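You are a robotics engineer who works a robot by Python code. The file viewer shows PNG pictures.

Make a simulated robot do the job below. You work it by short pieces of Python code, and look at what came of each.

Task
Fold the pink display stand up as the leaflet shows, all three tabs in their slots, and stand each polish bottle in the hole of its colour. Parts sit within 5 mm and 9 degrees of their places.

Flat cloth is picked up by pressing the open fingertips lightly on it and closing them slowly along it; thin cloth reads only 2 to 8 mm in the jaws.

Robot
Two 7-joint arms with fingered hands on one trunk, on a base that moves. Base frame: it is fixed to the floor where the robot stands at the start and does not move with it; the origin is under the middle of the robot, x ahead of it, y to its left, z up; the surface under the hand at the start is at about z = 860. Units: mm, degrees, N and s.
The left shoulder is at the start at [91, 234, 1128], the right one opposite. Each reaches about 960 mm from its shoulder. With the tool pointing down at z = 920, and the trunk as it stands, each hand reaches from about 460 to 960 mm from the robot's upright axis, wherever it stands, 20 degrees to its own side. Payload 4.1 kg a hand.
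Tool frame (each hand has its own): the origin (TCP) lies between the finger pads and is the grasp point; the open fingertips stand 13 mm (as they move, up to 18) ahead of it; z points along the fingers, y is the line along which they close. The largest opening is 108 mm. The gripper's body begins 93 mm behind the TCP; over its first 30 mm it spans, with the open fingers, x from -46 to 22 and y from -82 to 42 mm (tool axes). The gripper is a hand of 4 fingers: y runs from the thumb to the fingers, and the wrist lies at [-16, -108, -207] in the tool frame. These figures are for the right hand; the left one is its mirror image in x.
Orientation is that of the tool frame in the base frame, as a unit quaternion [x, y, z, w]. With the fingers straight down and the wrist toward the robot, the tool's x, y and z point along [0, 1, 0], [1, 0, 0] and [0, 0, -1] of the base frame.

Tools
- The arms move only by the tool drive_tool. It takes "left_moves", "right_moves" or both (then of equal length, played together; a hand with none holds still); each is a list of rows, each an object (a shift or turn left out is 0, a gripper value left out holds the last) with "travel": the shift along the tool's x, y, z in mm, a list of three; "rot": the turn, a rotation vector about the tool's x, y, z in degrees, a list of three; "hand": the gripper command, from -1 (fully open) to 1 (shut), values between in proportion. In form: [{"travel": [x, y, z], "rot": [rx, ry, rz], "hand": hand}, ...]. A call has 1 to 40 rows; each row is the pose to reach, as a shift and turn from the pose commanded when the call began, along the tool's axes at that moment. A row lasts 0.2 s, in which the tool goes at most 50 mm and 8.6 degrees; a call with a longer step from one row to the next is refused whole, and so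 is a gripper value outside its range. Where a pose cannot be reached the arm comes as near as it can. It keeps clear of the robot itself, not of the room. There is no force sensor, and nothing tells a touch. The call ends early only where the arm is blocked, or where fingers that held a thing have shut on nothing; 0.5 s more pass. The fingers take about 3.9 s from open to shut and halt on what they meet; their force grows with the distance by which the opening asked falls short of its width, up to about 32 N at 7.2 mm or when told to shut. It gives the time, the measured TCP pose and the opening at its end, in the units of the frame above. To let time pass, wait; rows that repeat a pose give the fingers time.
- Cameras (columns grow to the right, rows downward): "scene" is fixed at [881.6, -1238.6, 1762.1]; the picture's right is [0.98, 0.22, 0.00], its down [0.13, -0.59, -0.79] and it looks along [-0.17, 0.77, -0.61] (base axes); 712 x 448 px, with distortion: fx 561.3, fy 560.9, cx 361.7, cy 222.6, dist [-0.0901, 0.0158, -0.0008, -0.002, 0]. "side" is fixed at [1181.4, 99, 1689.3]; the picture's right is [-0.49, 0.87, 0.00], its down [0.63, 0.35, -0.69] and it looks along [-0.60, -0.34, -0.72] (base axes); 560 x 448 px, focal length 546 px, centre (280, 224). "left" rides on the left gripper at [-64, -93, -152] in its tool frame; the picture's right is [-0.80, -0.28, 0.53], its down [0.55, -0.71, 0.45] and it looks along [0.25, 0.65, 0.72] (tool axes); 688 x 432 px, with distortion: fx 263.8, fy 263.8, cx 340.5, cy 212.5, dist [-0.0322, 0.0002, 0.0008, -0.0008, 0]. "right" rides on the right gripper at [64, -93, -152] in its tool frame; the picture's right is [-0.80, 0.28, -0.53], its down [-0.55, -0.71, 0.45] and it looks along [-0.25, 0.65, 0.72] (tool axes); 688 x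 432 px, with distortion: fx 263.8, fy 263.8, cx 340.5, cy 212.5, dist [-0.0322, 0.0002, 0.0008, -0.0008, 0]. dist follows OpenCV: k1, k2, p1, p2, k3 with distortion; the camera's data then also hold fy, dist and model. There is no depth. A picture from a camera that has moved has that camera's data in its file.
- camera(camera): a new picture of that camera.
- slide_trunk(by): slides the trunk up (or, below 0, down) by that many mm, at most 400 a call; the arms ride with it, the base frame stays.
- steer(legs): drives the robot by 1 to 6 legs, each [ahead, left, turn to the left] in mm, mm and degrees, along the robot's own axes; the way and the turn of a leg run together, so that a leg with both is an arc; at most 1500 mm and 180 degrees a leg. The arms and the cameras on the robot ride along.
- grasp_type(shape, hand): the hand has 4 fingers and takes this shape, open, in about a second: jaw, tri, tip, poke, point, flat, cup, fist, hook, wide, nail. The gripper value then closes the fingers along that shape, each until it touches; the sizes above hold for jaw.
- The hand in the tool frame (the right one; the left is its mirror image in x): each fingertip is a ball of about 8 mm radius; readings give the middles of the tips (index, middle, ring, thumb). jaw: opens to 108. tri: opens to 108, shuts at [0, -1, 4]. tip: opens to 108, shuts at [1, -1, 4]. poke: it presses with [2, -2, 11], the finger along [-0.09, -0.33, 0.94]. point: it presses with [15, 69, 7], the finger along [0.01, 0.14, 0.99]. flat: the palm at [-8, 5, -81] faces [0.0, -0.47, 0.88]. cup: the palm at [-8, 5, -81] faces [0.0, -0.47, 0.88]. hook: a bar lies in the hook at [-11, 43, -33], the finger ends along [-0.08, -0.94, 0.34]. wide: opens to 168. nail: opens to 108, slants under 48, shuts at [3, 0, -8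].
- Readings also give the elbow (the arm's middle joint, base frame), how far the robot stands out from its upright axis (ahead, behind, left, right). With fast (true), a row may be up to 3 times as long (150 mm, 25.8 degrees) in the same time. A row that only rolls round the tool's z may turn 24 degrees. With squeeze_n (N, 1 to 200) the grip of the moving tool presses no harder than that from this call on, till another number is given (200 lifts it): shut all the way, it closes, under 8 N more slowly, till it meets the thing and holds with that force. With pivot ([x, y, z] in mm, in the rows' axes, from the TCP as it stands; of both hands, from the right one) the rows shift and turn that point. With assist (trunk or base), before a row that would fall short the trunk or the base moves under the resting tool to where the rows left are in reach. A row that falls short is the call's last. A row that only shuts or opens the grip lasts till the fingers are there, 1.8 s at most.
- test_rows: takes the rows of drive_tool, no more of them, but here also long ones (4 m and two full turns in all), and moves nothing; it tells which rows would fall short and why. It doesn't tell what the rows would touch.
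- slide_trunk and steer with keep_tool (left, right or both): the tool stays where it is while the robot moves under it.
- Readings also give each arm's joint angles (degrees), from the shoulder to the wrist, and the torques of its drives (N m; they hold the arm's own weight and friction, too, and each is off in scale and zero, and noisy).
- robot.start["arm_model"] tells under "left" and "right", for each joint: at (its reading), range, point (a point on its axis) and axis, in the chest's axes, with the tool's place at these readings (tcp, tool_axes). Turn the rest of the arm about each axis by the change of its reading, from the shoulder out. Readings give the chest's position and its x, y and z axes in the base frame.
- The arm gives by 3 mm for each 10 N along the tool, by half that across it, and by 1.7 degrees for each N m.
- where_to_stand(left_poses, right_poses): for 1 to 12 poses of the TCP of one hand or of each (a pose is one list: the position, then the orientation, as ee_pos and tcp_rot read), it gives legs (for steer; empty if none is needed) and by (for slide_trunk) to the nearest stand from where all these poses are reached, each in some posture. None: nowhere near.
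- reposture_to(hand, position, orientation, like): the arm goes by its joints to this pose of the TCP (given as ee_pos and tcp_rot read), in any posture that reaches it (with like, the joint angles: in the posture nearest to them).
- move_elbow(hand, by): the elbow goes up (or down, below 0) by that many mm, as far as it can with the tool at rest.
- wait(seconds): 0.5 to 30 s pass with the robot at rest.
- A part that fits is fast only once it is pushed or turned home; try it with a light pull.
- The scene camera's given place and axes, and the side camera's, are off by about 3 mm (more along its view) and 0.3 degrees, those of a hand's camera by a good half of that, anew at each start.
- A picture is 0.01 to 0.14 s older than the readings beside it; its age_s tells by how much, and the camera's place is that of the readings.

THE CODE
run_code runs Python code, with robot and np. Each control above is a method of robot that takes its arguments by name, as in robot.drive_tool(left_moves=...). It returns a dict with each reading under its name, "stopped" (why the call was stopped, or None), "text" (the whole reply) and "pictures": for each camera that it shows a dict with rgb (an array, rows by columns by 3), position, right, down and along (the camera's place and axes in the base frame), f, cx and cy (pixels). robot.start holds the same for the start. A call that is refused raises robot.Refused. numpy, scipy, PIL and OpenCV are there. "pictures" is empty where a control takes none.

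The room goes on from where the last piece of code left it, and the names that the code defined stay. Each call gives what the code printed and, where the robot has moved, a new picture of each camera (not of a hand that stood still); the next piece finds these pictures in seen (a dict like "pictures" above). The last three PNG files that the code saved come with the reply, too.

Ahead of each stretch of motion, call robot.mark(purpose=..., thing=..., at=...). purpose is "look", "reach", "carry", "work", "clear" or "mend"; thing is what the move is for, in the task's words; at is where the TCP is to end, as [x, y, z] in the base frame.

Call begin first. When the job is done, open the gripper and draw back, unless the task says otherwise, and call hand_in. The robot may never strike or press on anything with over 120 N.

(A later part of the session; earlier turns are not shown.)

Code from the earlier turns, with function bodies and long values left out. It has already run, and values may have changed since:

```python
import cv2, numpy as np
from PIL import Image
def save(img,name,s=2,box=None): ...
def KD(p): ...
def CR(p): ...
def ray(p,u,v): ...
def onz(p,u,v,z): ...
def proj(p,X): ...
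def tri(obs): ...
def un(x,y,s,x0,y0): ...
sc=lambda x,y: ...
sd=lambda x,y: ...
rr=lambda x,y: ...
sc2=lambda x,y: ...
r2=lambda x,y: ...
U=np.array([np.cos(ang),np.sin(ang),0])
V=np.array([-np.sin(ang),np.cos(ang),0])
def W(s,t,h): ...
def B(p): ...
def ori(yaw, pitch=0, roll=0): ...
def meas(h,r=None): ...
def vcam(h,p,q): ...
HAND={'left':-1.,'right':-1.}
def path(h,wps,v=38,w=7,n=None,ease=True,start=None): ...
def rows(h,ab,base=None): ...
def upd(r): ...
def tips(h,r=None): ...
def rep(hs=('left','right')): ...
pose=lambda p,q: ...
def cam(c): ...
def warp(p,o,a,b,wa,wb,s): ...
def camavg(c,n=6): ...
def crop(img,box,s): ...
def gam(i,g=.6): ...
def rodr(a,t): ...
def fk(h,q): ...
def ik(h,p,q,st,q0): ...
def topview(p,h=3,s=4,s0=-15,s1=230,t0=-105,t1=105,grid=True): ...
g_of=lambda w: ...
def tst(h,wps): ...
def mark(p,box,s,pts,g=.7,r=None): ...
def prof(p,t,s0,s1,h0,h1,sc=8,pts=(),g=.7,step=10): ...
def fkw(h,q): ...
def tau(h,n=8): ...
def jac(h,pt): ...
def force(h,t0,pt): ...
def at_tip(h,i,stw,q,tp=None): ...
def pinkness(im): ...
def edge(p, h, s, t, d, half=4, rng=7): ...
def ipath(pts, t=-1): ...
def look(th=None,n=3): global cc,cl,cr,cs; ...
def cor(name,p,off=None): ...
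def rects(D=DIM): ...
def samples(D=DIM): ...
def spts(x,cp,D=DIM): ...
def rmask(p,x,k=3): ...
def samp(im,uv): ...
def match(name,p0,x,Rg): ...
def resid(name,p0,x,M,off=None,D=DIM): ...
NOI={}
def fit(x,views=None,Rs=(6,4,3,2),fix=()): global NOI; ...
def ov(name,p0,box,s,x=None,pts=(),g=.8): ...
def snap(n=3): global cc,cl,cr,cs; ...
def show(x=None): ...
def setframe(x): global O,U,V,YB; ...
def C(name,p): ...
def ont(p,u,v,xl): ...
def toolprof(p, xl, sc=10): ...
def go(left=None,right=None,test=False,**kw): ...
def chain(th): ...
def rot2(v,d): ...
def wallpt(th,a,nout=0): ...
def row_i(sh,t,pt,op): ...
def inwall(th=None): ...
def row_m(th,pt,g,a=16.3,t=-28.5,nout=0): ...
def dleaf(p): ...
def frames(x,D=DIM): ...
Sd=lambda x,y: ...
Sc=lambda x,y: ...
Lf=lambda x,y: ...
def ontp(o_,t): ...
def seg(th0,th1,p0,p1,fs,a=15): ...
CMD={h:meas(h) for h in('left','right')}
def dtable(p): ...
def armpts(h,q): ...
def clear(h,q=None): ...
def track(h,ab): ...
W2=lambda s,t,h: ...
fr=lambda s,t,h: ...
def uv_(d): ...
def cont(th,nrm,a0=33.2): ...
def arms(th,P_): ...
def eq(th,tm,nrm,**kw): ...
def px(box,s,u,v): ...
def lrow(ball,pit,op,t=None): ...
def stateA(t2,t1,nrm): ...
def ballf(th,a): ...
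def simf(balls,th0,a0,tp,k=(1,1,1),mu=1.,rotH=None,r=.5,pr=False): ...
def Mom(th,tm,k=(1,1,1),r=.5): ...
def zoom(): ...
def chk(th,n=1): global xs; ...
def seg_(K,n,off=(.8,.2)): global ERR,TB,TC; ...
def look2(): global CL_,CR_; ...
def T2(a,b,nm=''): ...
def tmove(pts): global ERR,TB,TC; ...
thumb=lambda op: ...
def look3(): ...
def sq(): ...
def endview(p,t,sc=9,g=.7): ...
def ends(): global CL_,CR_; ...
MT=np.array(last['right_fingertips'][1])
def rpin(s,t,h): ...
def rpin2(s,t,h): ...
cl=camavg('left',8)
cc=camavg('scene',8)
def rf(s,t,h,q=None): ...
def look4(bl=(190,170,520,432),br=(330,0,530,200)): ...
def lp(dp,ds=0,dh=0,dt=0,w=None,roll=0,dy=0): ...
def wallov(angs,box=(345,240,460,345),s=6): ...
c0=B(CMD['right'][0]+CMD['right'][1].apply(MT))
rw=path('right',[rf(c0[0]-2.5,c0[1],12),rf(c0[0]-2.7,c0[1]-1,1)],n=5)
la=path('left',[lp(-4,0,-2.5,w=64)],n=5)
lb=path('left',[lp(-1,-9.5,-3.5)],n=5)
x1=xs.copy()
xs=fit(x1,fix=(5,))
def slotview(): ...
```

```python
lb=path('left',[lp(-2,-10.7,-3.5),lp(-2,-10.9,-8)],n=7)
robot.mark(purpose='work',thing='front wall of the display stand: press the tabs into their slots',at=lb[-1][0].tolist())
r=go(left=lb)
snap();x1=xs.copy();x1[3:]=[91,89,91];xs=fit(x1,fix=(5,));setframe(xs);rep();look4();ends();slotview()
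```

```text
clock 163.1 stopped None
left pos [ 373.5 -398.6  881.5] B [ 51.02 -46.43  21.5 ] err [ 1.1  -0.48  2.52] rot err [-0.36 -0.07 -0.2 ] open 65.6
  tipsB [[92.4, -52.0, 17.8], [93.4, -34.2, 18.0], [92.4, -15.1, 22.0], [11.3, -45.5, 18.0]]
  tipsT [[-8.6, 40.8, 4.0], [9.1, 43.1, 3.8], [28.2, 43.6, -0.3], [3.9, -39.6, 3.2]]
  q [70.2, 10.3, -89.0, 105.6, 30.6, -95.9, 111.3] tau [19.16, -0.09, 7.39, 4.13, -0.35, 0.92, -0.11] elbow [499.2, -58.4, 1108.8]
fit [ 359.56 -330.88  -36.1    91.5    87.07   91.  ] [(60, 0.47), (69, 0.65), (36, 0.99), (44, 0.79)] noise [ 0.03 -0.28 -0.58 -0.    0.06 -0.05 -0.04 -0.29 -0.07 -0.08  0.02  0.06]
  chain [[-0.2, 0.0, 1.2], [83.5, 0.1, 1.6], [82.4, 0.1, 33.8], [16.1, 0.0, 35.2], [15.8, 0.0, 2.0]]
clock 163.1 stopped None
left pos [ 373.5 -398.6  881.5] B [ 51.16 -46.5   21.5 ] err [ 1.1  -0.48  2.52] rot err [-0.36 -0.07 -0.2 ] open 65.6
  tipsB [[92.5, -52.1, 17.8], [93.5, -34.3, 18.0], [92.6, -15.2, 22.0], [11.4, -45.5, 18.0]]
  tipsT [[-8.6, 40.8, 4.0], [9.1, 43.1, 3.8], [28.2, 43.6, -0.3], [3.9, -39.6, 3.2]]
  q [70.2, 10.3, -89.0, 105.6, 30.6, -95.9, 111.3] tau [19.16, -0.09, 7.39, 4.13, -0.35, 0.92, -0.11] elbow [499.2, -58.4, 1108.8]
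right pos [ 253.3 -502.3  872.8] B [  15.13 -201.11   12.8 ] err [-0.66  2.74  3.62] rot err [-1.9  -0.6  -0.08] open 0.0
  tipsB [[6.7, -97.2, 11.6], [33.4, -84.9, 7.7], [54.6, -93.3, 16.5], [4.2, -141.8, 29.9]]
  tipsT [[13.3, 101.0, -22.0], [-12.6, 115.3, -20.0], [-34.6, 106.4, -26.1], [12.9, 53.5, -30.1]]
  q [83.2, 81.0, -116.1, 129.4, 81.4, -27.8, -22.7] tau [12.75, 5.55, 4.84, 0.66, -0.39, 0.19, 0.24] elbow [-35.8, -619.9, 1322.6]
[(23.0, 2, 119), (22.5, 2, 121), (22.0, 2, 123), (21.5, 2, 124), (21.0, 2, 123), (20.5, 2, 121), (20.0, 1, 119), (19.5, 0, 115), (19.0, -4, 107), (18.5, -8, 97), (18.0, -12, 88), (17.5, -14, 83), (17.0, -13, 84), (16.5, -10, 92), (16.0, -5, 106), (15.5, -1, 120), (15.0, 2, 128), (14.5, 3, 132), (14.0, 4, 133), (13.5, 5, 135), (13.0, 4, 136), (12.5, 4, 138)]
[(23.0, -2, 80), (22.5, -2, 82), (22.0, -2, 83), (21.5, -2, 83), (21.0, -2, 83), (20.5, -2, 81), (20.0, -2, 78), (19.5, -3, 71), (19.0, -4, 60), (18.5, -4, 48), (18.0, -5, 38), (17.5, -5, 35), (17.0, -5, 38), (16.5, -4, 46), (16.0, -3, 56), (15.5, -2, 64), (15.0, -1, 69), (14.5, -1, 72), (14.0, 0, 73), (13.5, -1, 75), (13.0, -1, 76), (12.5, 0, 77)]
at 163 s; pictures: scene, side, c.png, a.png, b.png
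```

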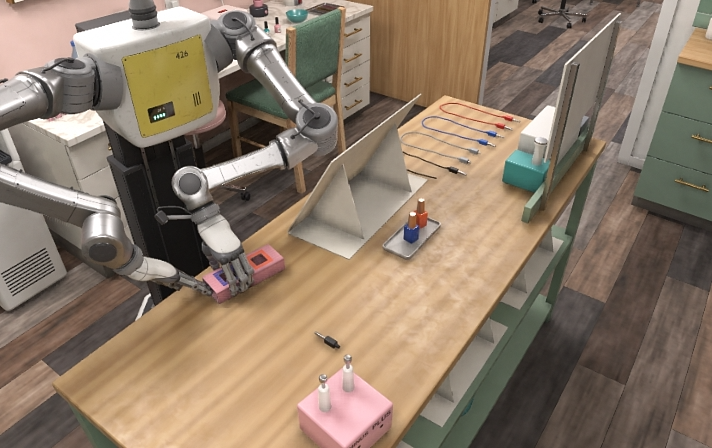

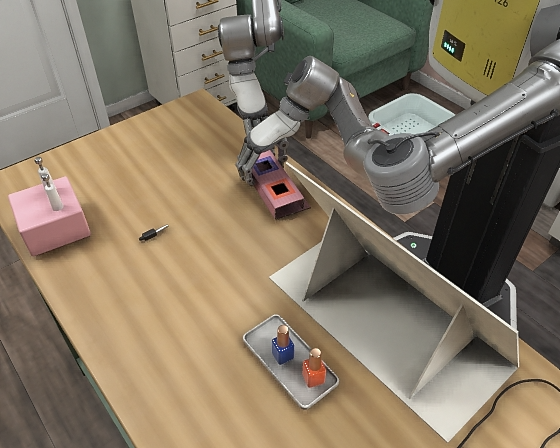

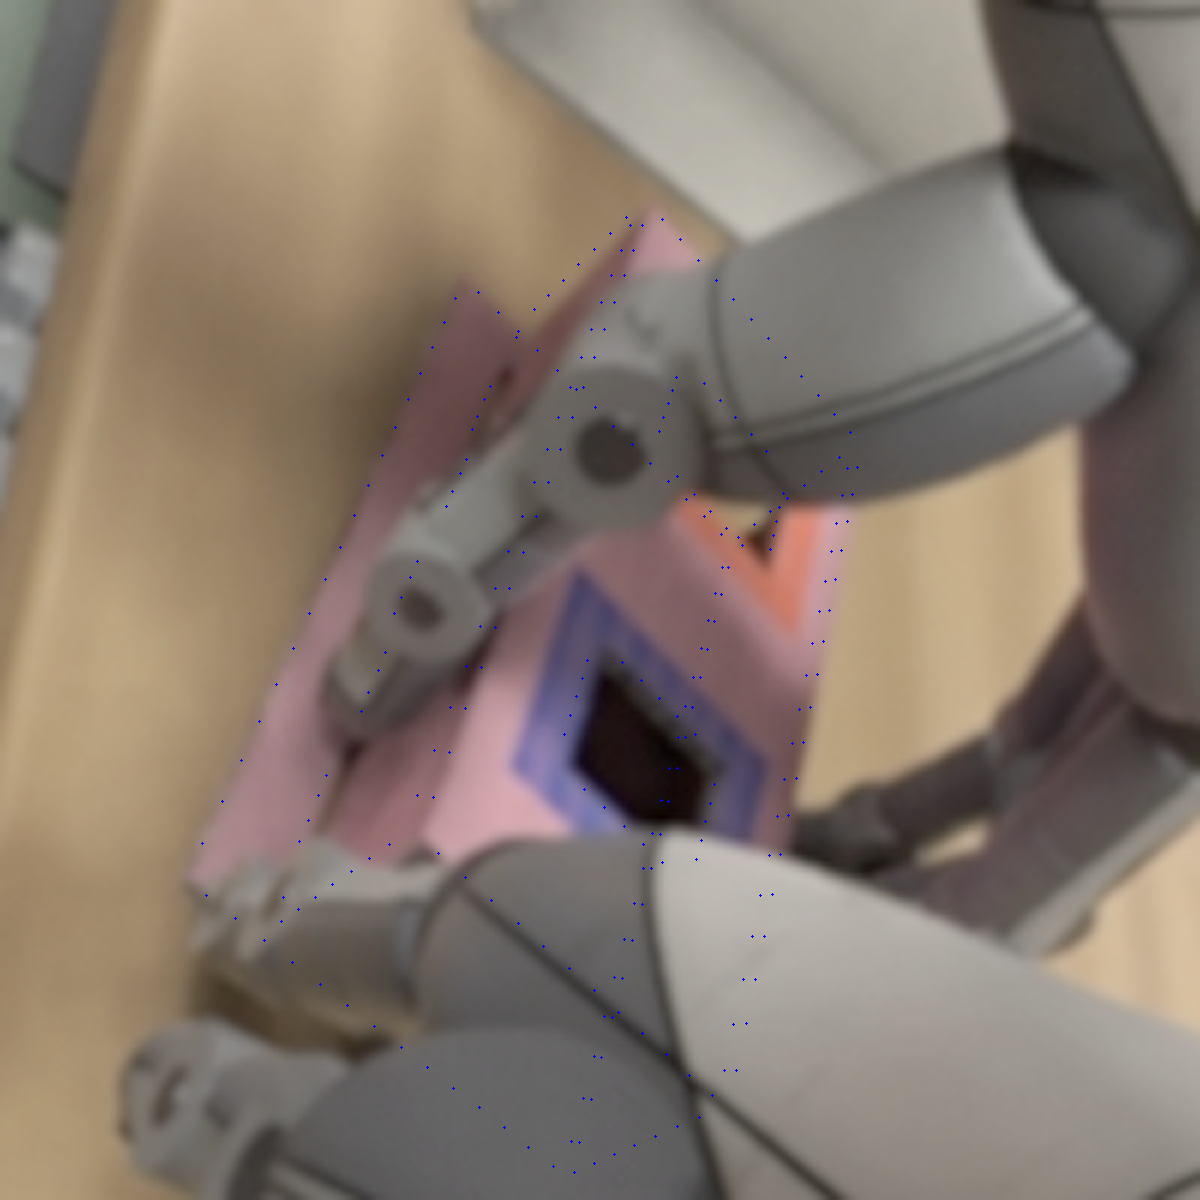

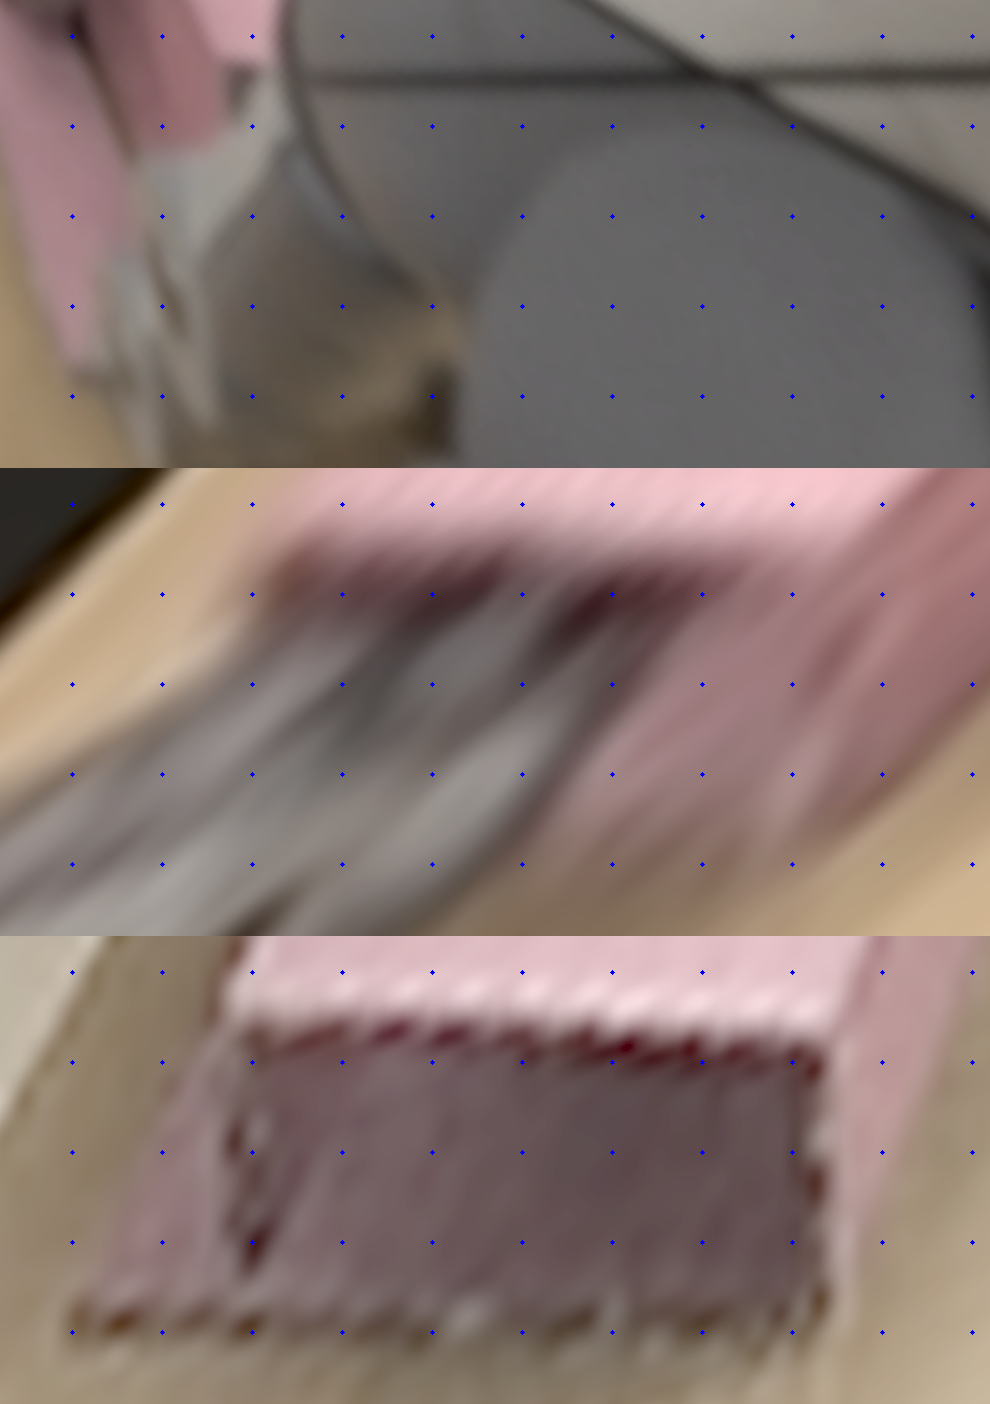

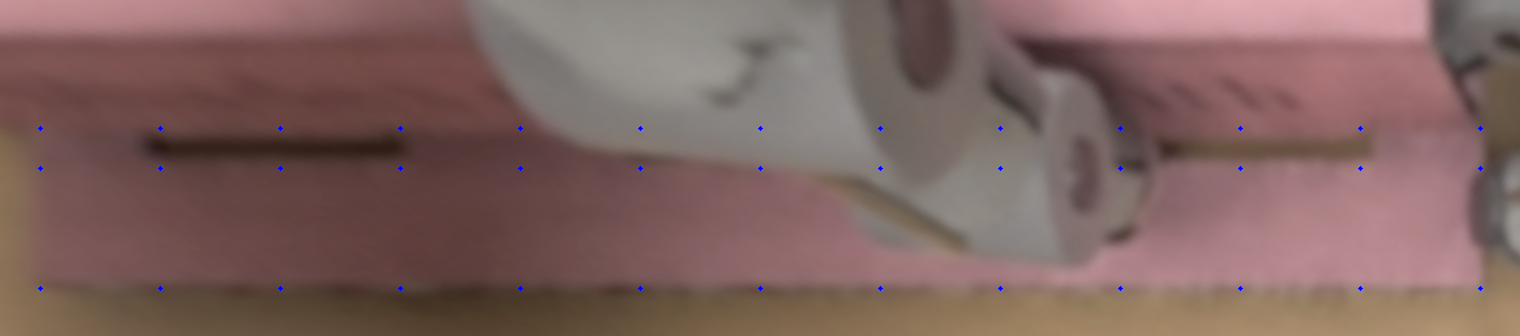

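```python
lb=path('left',[lp(-5,-10,-6.5,w=65)],n=4)
robot.mark(purpose='mend',thing='front wall of the display stand: lift the tabs off the rim',at=lb[-1][0].tolist())
r=go(left=lb)
snap();x1=xs.copy();x1[3:]=[90,86,94];xs=fit(x1,fix=(5,));setframe(xs);rep();look4();ends();slotview()
```

```text
clock 164.4 stopped None
left pos [ 373.5 -397.7  883.5] B [ 50.63 -45.78  23.5 ] err [-0.6   0.24  0.8 ] rot err [-0.48 -0.06 -0.36] open 67.2
  tipsB [[91.7, -51.3, 17.7], [92.7, -33.5, 17.8], [92.4, -15.6, 21.0], [10.7, -45.4, 21.7]]
  tipsT [[-8.6, 40.8, 4.0], [9.1, 43.1, 3.8], [27.0, 44.0, 0.5], [3.4, -39.7, 3.5]]
  q [70.1, 10.6, -87.1, 105.1, 33.7, -95.4, 109.8] tau [20.81, -0.02, 9.73, 3.86, -0.71, 0.38, -0.09] elbow [500.8, -52.2, 1110.5]
fit [ 358.86 -330.53  -35.63   89.85   86.48   94.  ] [(61, 0.47), (77, 0.76), (33, 0.88), (49, 0.82)] noise [ 0.03 -0.24 -0.28 -0.01  0.05 -0.04  0.24 -0.23 -0.24 -0.09 -0.08  0.  ]
  chain [[-0.8, -0.1, 1.2], [82.9, 0.6, 1.5], [82.7, 0.6, 33.8], [16.6, 0.0, 37.8], [16.7, 0.0, 4.6]]
clock 164.4 stopped None
left pos [ 373.5 -397.7  883.5] B [ 51.02 -46.07  23.5 ] err [-0.6   0.25  0.8 ] rot err [-0.48 -0.06 -0.36] open 67.2
  tipsB [[92.1, -51.9, 17.7], [93.2, -34.1, 17.8], [93.1, -16.2, 21.0], [11.1, -45.3, 21.7]]
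  tipsT [[-8.6, 40.8, 4.0], [9.1, 43.1, 3.8], [27.0, 44.0, 0.5], [3.4, -39.7, 3.5]]
  q [70.1, 10.6, -87.1, 105.1, 33.7, -95.4, 109.8] tau [20.81, -0.02, 9.73, 3.86, -0.71, 0.38, -0.09] elbow [500.8, -52.2, 1110.5]
right pos [ 253.5 -502.3  872.8] B [  14.41 -200.99   12.8 ] err [-0.48  2.86  3.62] rot err [-1.9  -0.6  -0.08] open 0.0
  tipsB [[8.1, -98.1, 11.4], [32.9, -86.5, 8.0], [54.8, -93.5, 16.5], [4.0, -141.6, 29.9]]
  tipsT [[12.0, 100.1, -21.5], [-12.0, 113.7, -20.0], [-34.6, 106.4, -26.1], [12.9, 53.5, -30.1]]
  q [83.2, 81.0, -116.1, 129.4, 81.4, -27.8, -22.7] tau [12.4, 4.27, 5.07, 0.62, -0.54, 0.22, 0.35] elbow [-36.7, -618.2, 1322.8]
[(23.0, 3, 157), (22.5, 3, 154), (22.0, 3, 152), (21.5, 3, 150), (21.0, 3, 151), (20.5, 3, 154), (20.0, 3, 155), (19.5, 3, 155), (19.0, 3, 154), (18.5, 3, 152), (18.0, 3, 150), (17.5, 2, 144), (17.0, 2, 134), (16.5, 2, 124), (16.0, 3, 127), (15.5, 3, 139), (15.0, 5, 149), (14.5, 5, 153), (14.0, 6, 155), (13.5, 6, 156), (13.0, 6, 157), (12.5, 6, 159)]
[(23.0, -3, 86), (22.5, -3, 85), (22.0, -3, 85), (21.5, -3, 86), (21.0, -3, 87), (20.5, -4, 89), (20.0, -4, 90), (19.5, -4, 89), (19.0, -4, 88), (18.5, -4, 87), (18.0, -5, 85), (17.5, -5, 82), (17.0, -5, 78), (16.5, -5, 73), (16.0, -4, 68), (15.5, -3, 65), (15.0, -2, 64), (14.5, -1, 65), (14.0, -1, 67), (13.5, -1, 69), (13.0, -1, 70), (12.5, -1, 72)]
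at 165 s; pictures: scene, left, side, c.png, a.png, b.png
```

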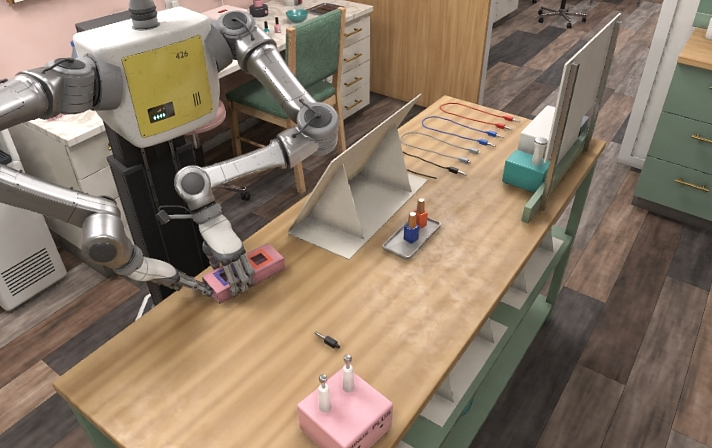

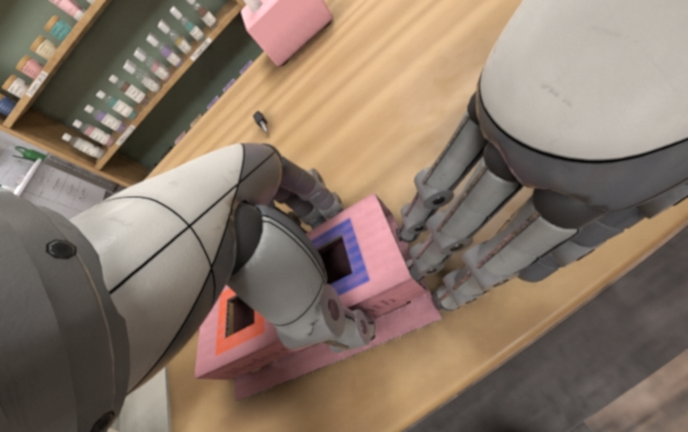

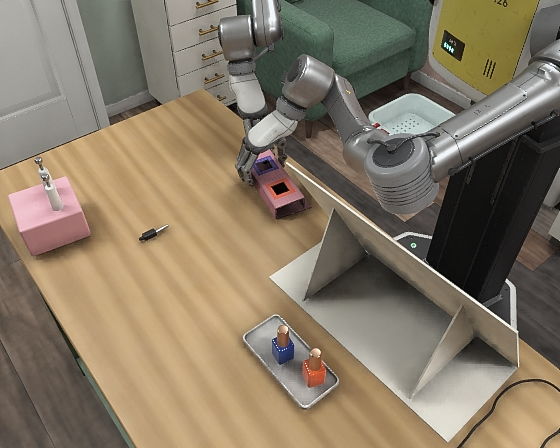

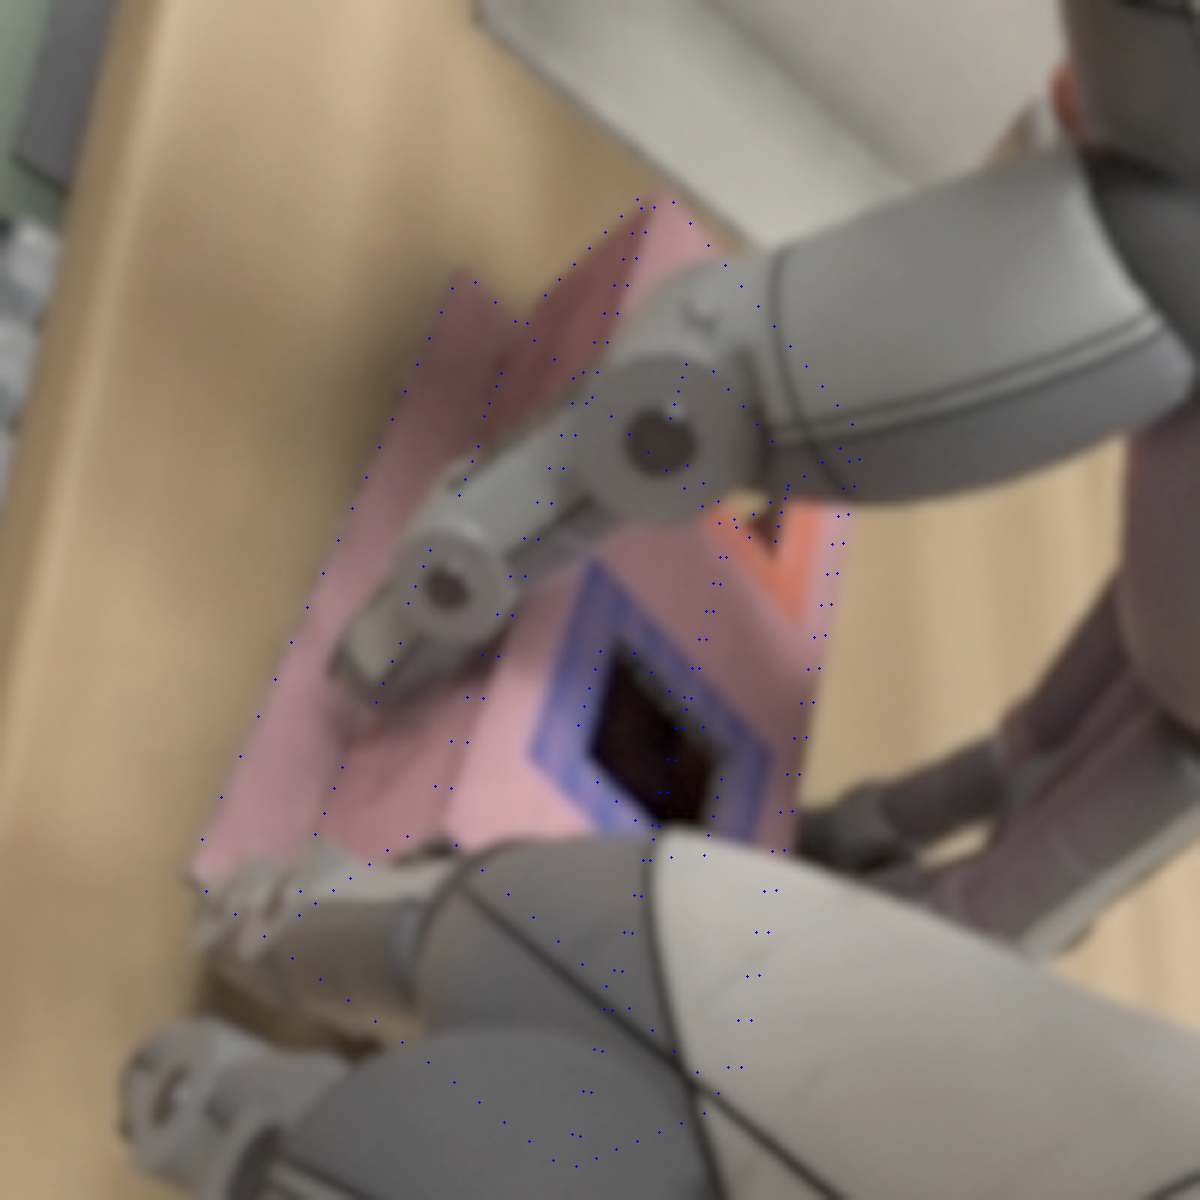

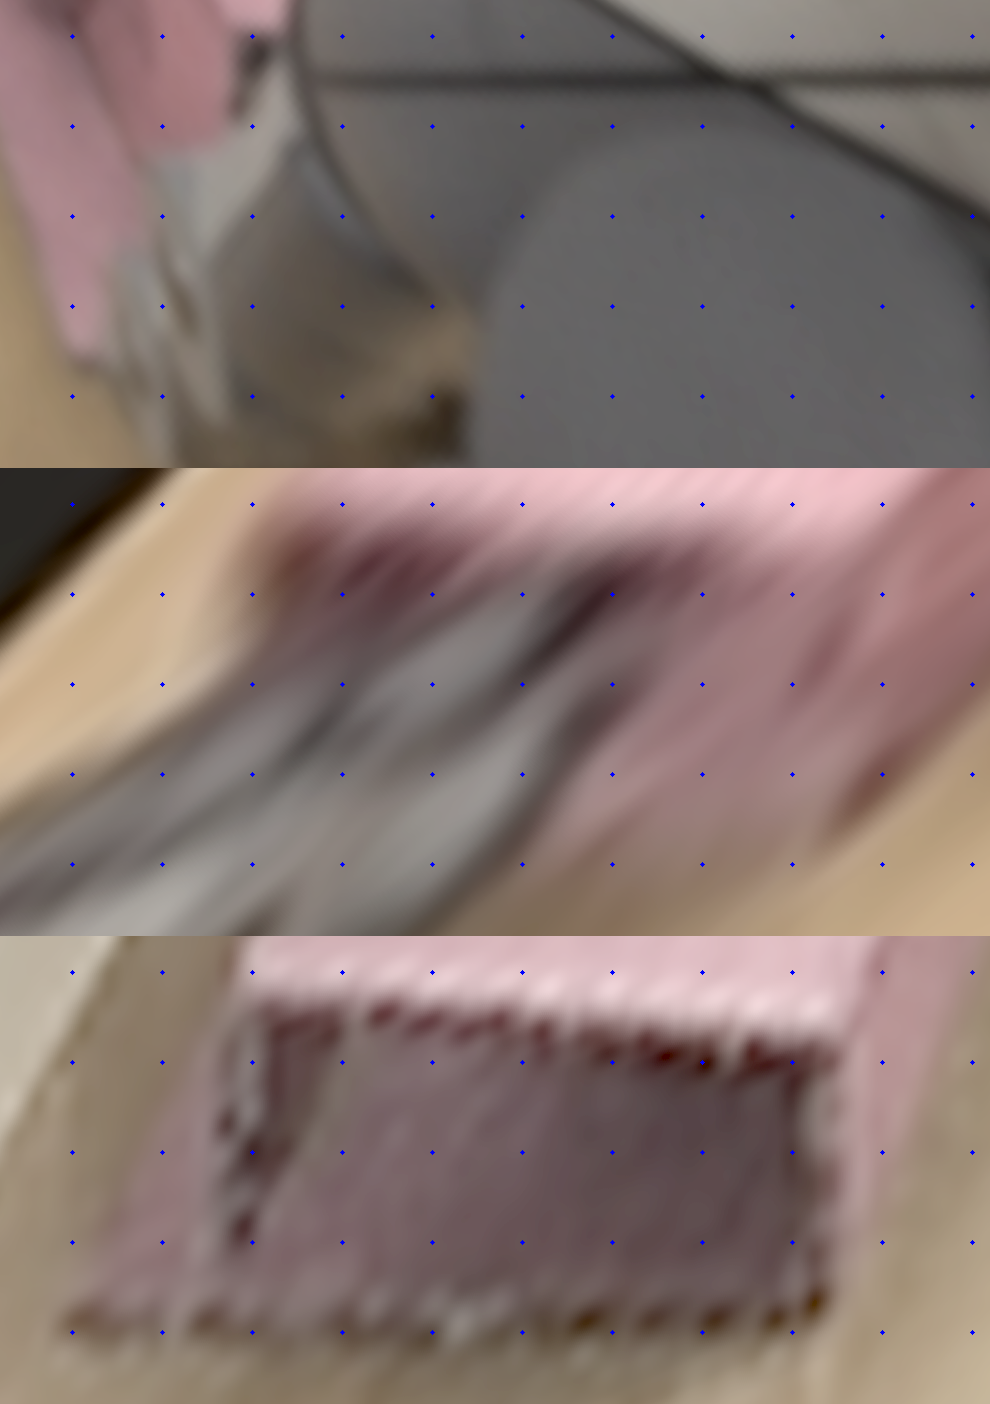

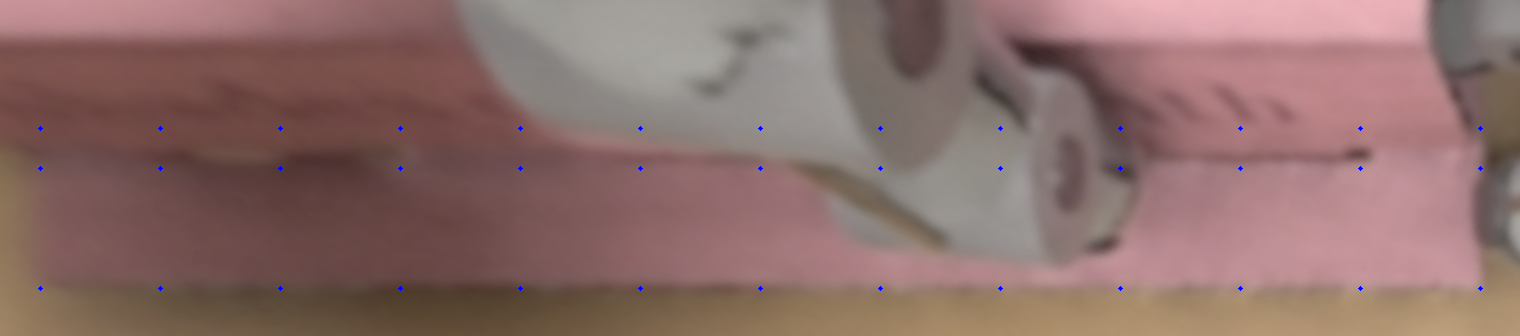

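```python
lb=path('left',[lp(-4.5,-10,-11.5)],n=5)
robot.mark(purpose='work',thing='front wall of the display stand: press the tabs into their slots',at=lb[-1][0].tolist())
r=go(left=lb)
snap();x1=xs.copy();x1[3:]=[90,89,91];xs=fit(x1,fix=(5,));setframe(xs);rep(['left']);look4();ends();slotview()
```

```text
clock 166.1 stopped None
left pos [ 373.4 -397.8  877.1] B [ 51.   -46.21  17.1 ] err [-0.57  0.19 -0.23] rot err [ 0.33 -0.15 -0.46] open 61.3
  tipsB [[91.1, -52.4, 11.3], [91.5, -32.9, 10.5], [91.5, -16.7, 14.8], [13.8, -44.9, 16.1]]
  tipsT [[-8.9, 39.8, 3.9], [10.5, 41.6, 4.5], [26.7, 42.5, 0.1], [3.9, -36.9, 2.8]]
  q [70.4, 10.6, -88.1, 104.8, 34.0, -94.4, 110.4] tau [21.39, 0.1, 9.17, 1.89, -1.29, 0.03, -0.23] elbow [503.9, -56.7, 1114.1]
fit [ 356.09 -325.96  -36.01   78.79   96.62   91.  ] [(57, 0.5), (56, 0.66), (38, 0.68), (48, 0.8)] noise [ 0.32 -1.36 -0.54 -0.07  0.   -0.04  0.09 -0.6  -0.31 -0.23 -0.03  0.05]
  chain [[-4.9, 2.1, 1.2], [78.8, 1.5, 1.5], [84.7, 1.5, 33.2], [18.6, 1.9, 38.2], [16.5, 2.0, 5.1]]
clock 166.1 stopped None
left pos [ 373.4 -397.8  877.1] B [ 56.24 -47.94  17.1 ] err [-0.57  0.19 -0.23] rot err [ 0.33 -0.15 -0.46] open 61.3
  tipsB [[96.4, -53.8, 11.3], [96.7, -34.4, 10.5], [96.5, -18.1, 14.8], [19.1, -46.8, 16.1]]
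  tipsT [[-8.9, 39.8, 3.9], [10.5, 41.6, 4.5], [26.7, 42.5, 0.1], [3.9, -36.9, 2.8]]
  q [70.4, 10.6, -88.1, 104.8, 34.0, -94.4, 110.4] tau [21.39, 0.1, 9.17, 1.89, -1.29, 0.03, -0.23] elbow [503.9, -56.7, 1114.1]
[(23.0, 2, 135), (22.5, 1, 128), (22.0, -1, 120), (21.5, -4, 112), (21.0, -9, 105), (20.5, -13, 97), (20.0, -17, 91), (19.5, -19, 90), (19.0, -19, 90), (18.5, -18, 90), (18.0, -16, 93), (17.5, -12, 102), (17.0, -6, 118), (16.5, -1, 136), (16.0, 2, 146), (15.5, 4, 150), (15.0, 5, 152), (14.5, 5, 153), (14.0, 5, 154), (13.5, 5, 156), (13.0, 5, 157), (12.5, 5, 158)]
[(23.0, -4, 84), (22.5, -4, 80), (22.0, -5, 74), (21.5, -6, 64), (21.0, -7, 53), (20.5, -7, 43), (20.0, -8, 38), (19.5, -9, 36), (19.0, -9, 36), (18.5, -8, 38), (18.0, -7, 42), (17.5, -6, 51), (17.0, -4, 63), (16.5, -3, 74), (16.0, -2, 80), (15.5, -1, 84), (15.0, -1, 85), (14.5, -1, 85), (14.0, -1, 86), (13.5, -1, 87), (13.0, -1, 87), (12.5, -1, 87)]
at 167 s; pictures: scene, left, side, c.png, a.png, b.png
```

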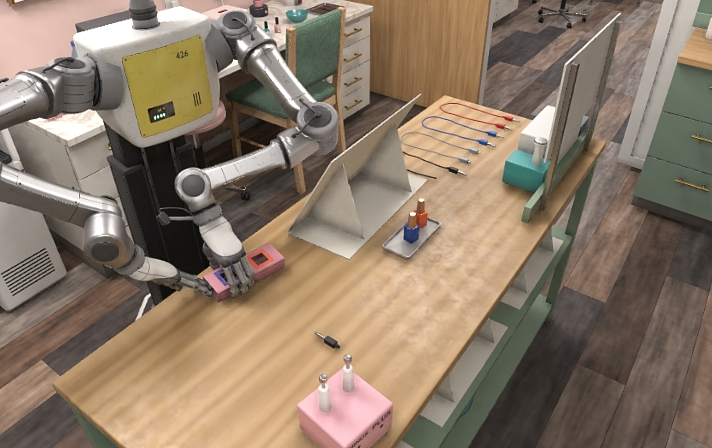

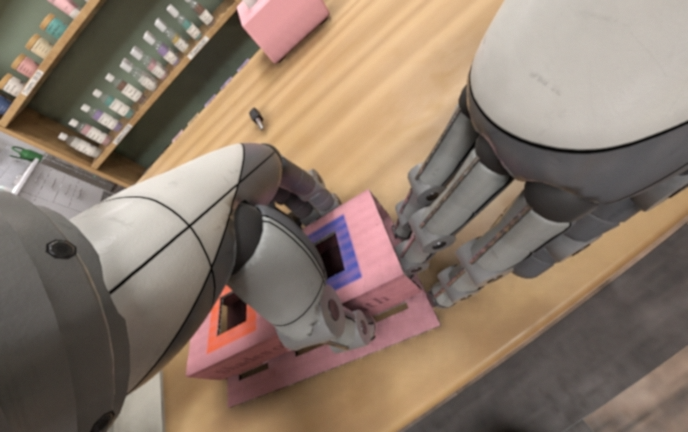

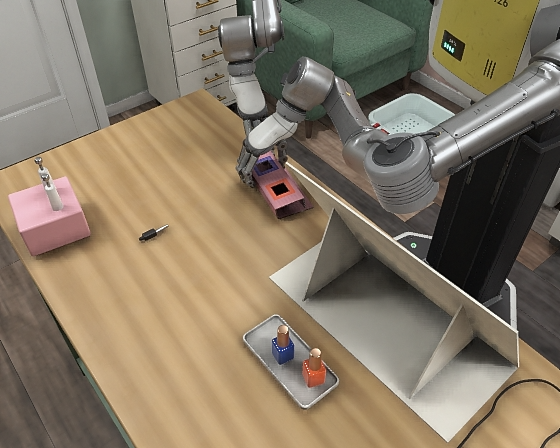

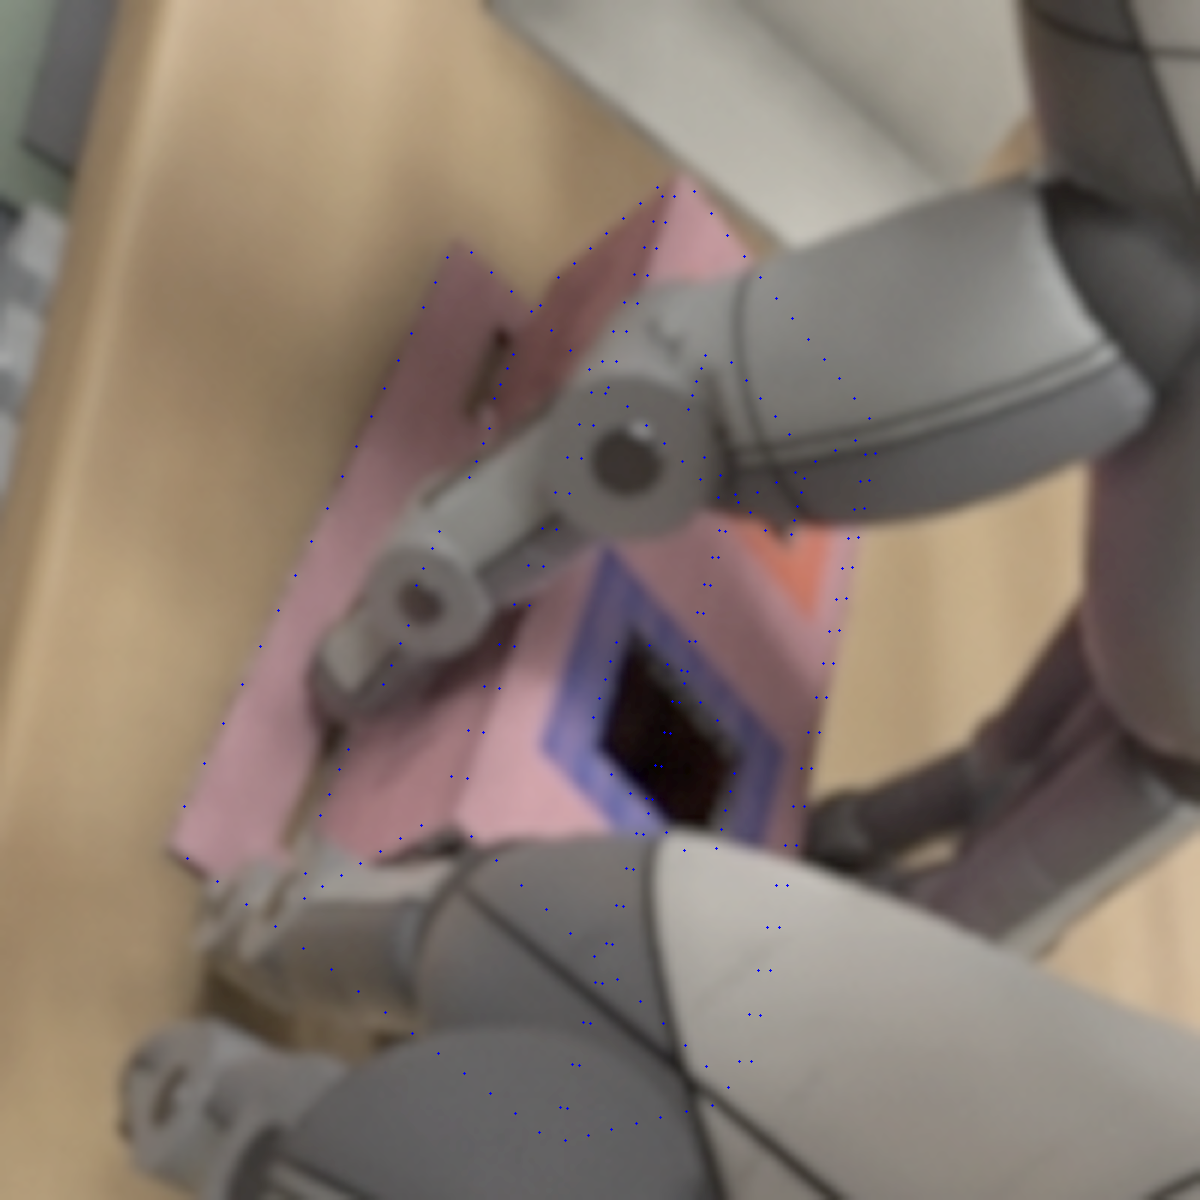

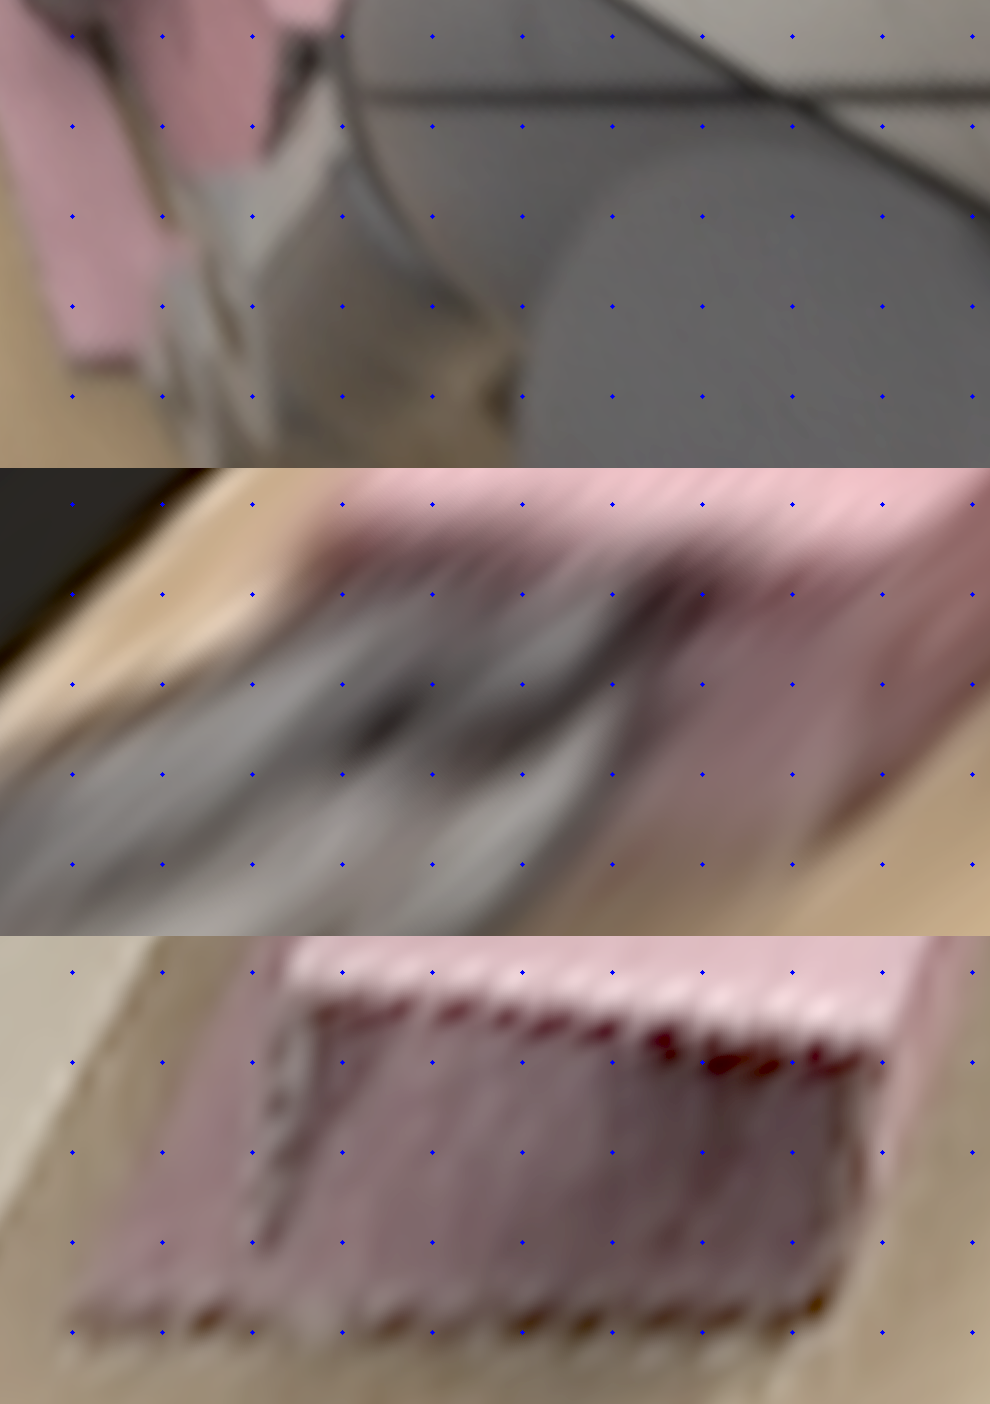

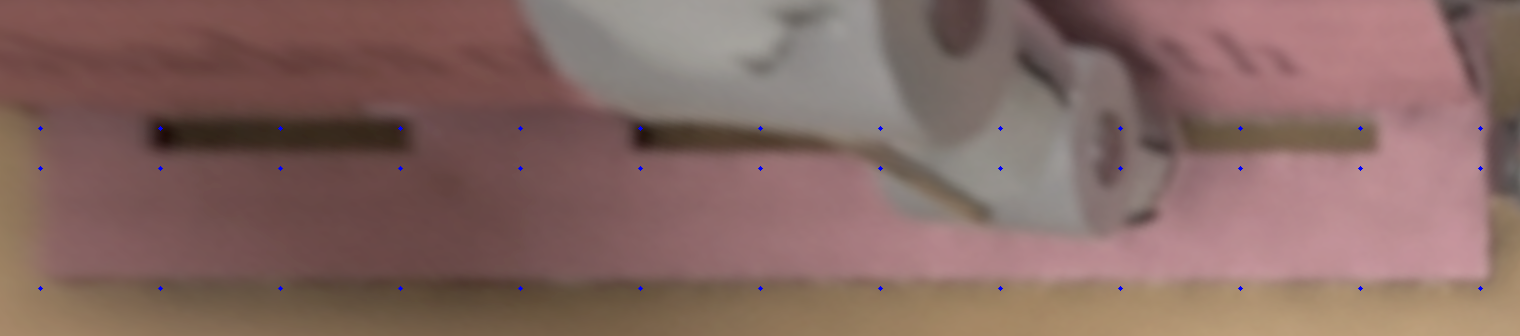

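```python
rep(['right']);print(B(CMD['right'][0]+CMD['right'][1].apply(MT)))
ims=[]
for i in range(3):
    p=robot.camera(camera='left')['pictures']['left'];ims.append(ov('left',p,(320,200,470,360),4,None,g=.7))
Image.fromarray(np.hstack(ims)).save('a.png')
Image.fromarray(ov('scene',cc,(170,250,260,315),14,None,pts=list(tips('right')[:3]),g=.7)).save('b.png')
```

```text
clock 166.1 stopped None
right pos [ 254.6 -503.5  870.6] B [  22.27 -203.29   10.6 ] err [1.1  2.53 1.42] rot err [-0.8  -0.26 -0.1 ] open 0.0
  tipsB [[15.7, -98.6, 8.3], [41.0, -84.4, 7.6], [62.1, -95.5, 12.0], [11.7, -143.6, 26.6]]
  tipsT [[11.7, 101.7, -22.9], [-12.8, 117.1, -25.0], [-34.6, 106.4, -26.1], [12.9, 53.5, -30.1]]
  q [84.3, 80.2, -117.6, 129.3, 80.1, -28.0, -21.0] tau [14.1, 7.68, 5.65, 0.26, -0.49, -0.08, 0.28] elbow [-30.4, -617.3, 1321.4]
[ 39.25 -90.13   1.  ]
at 167 s; pictures: a.png, b.png
```

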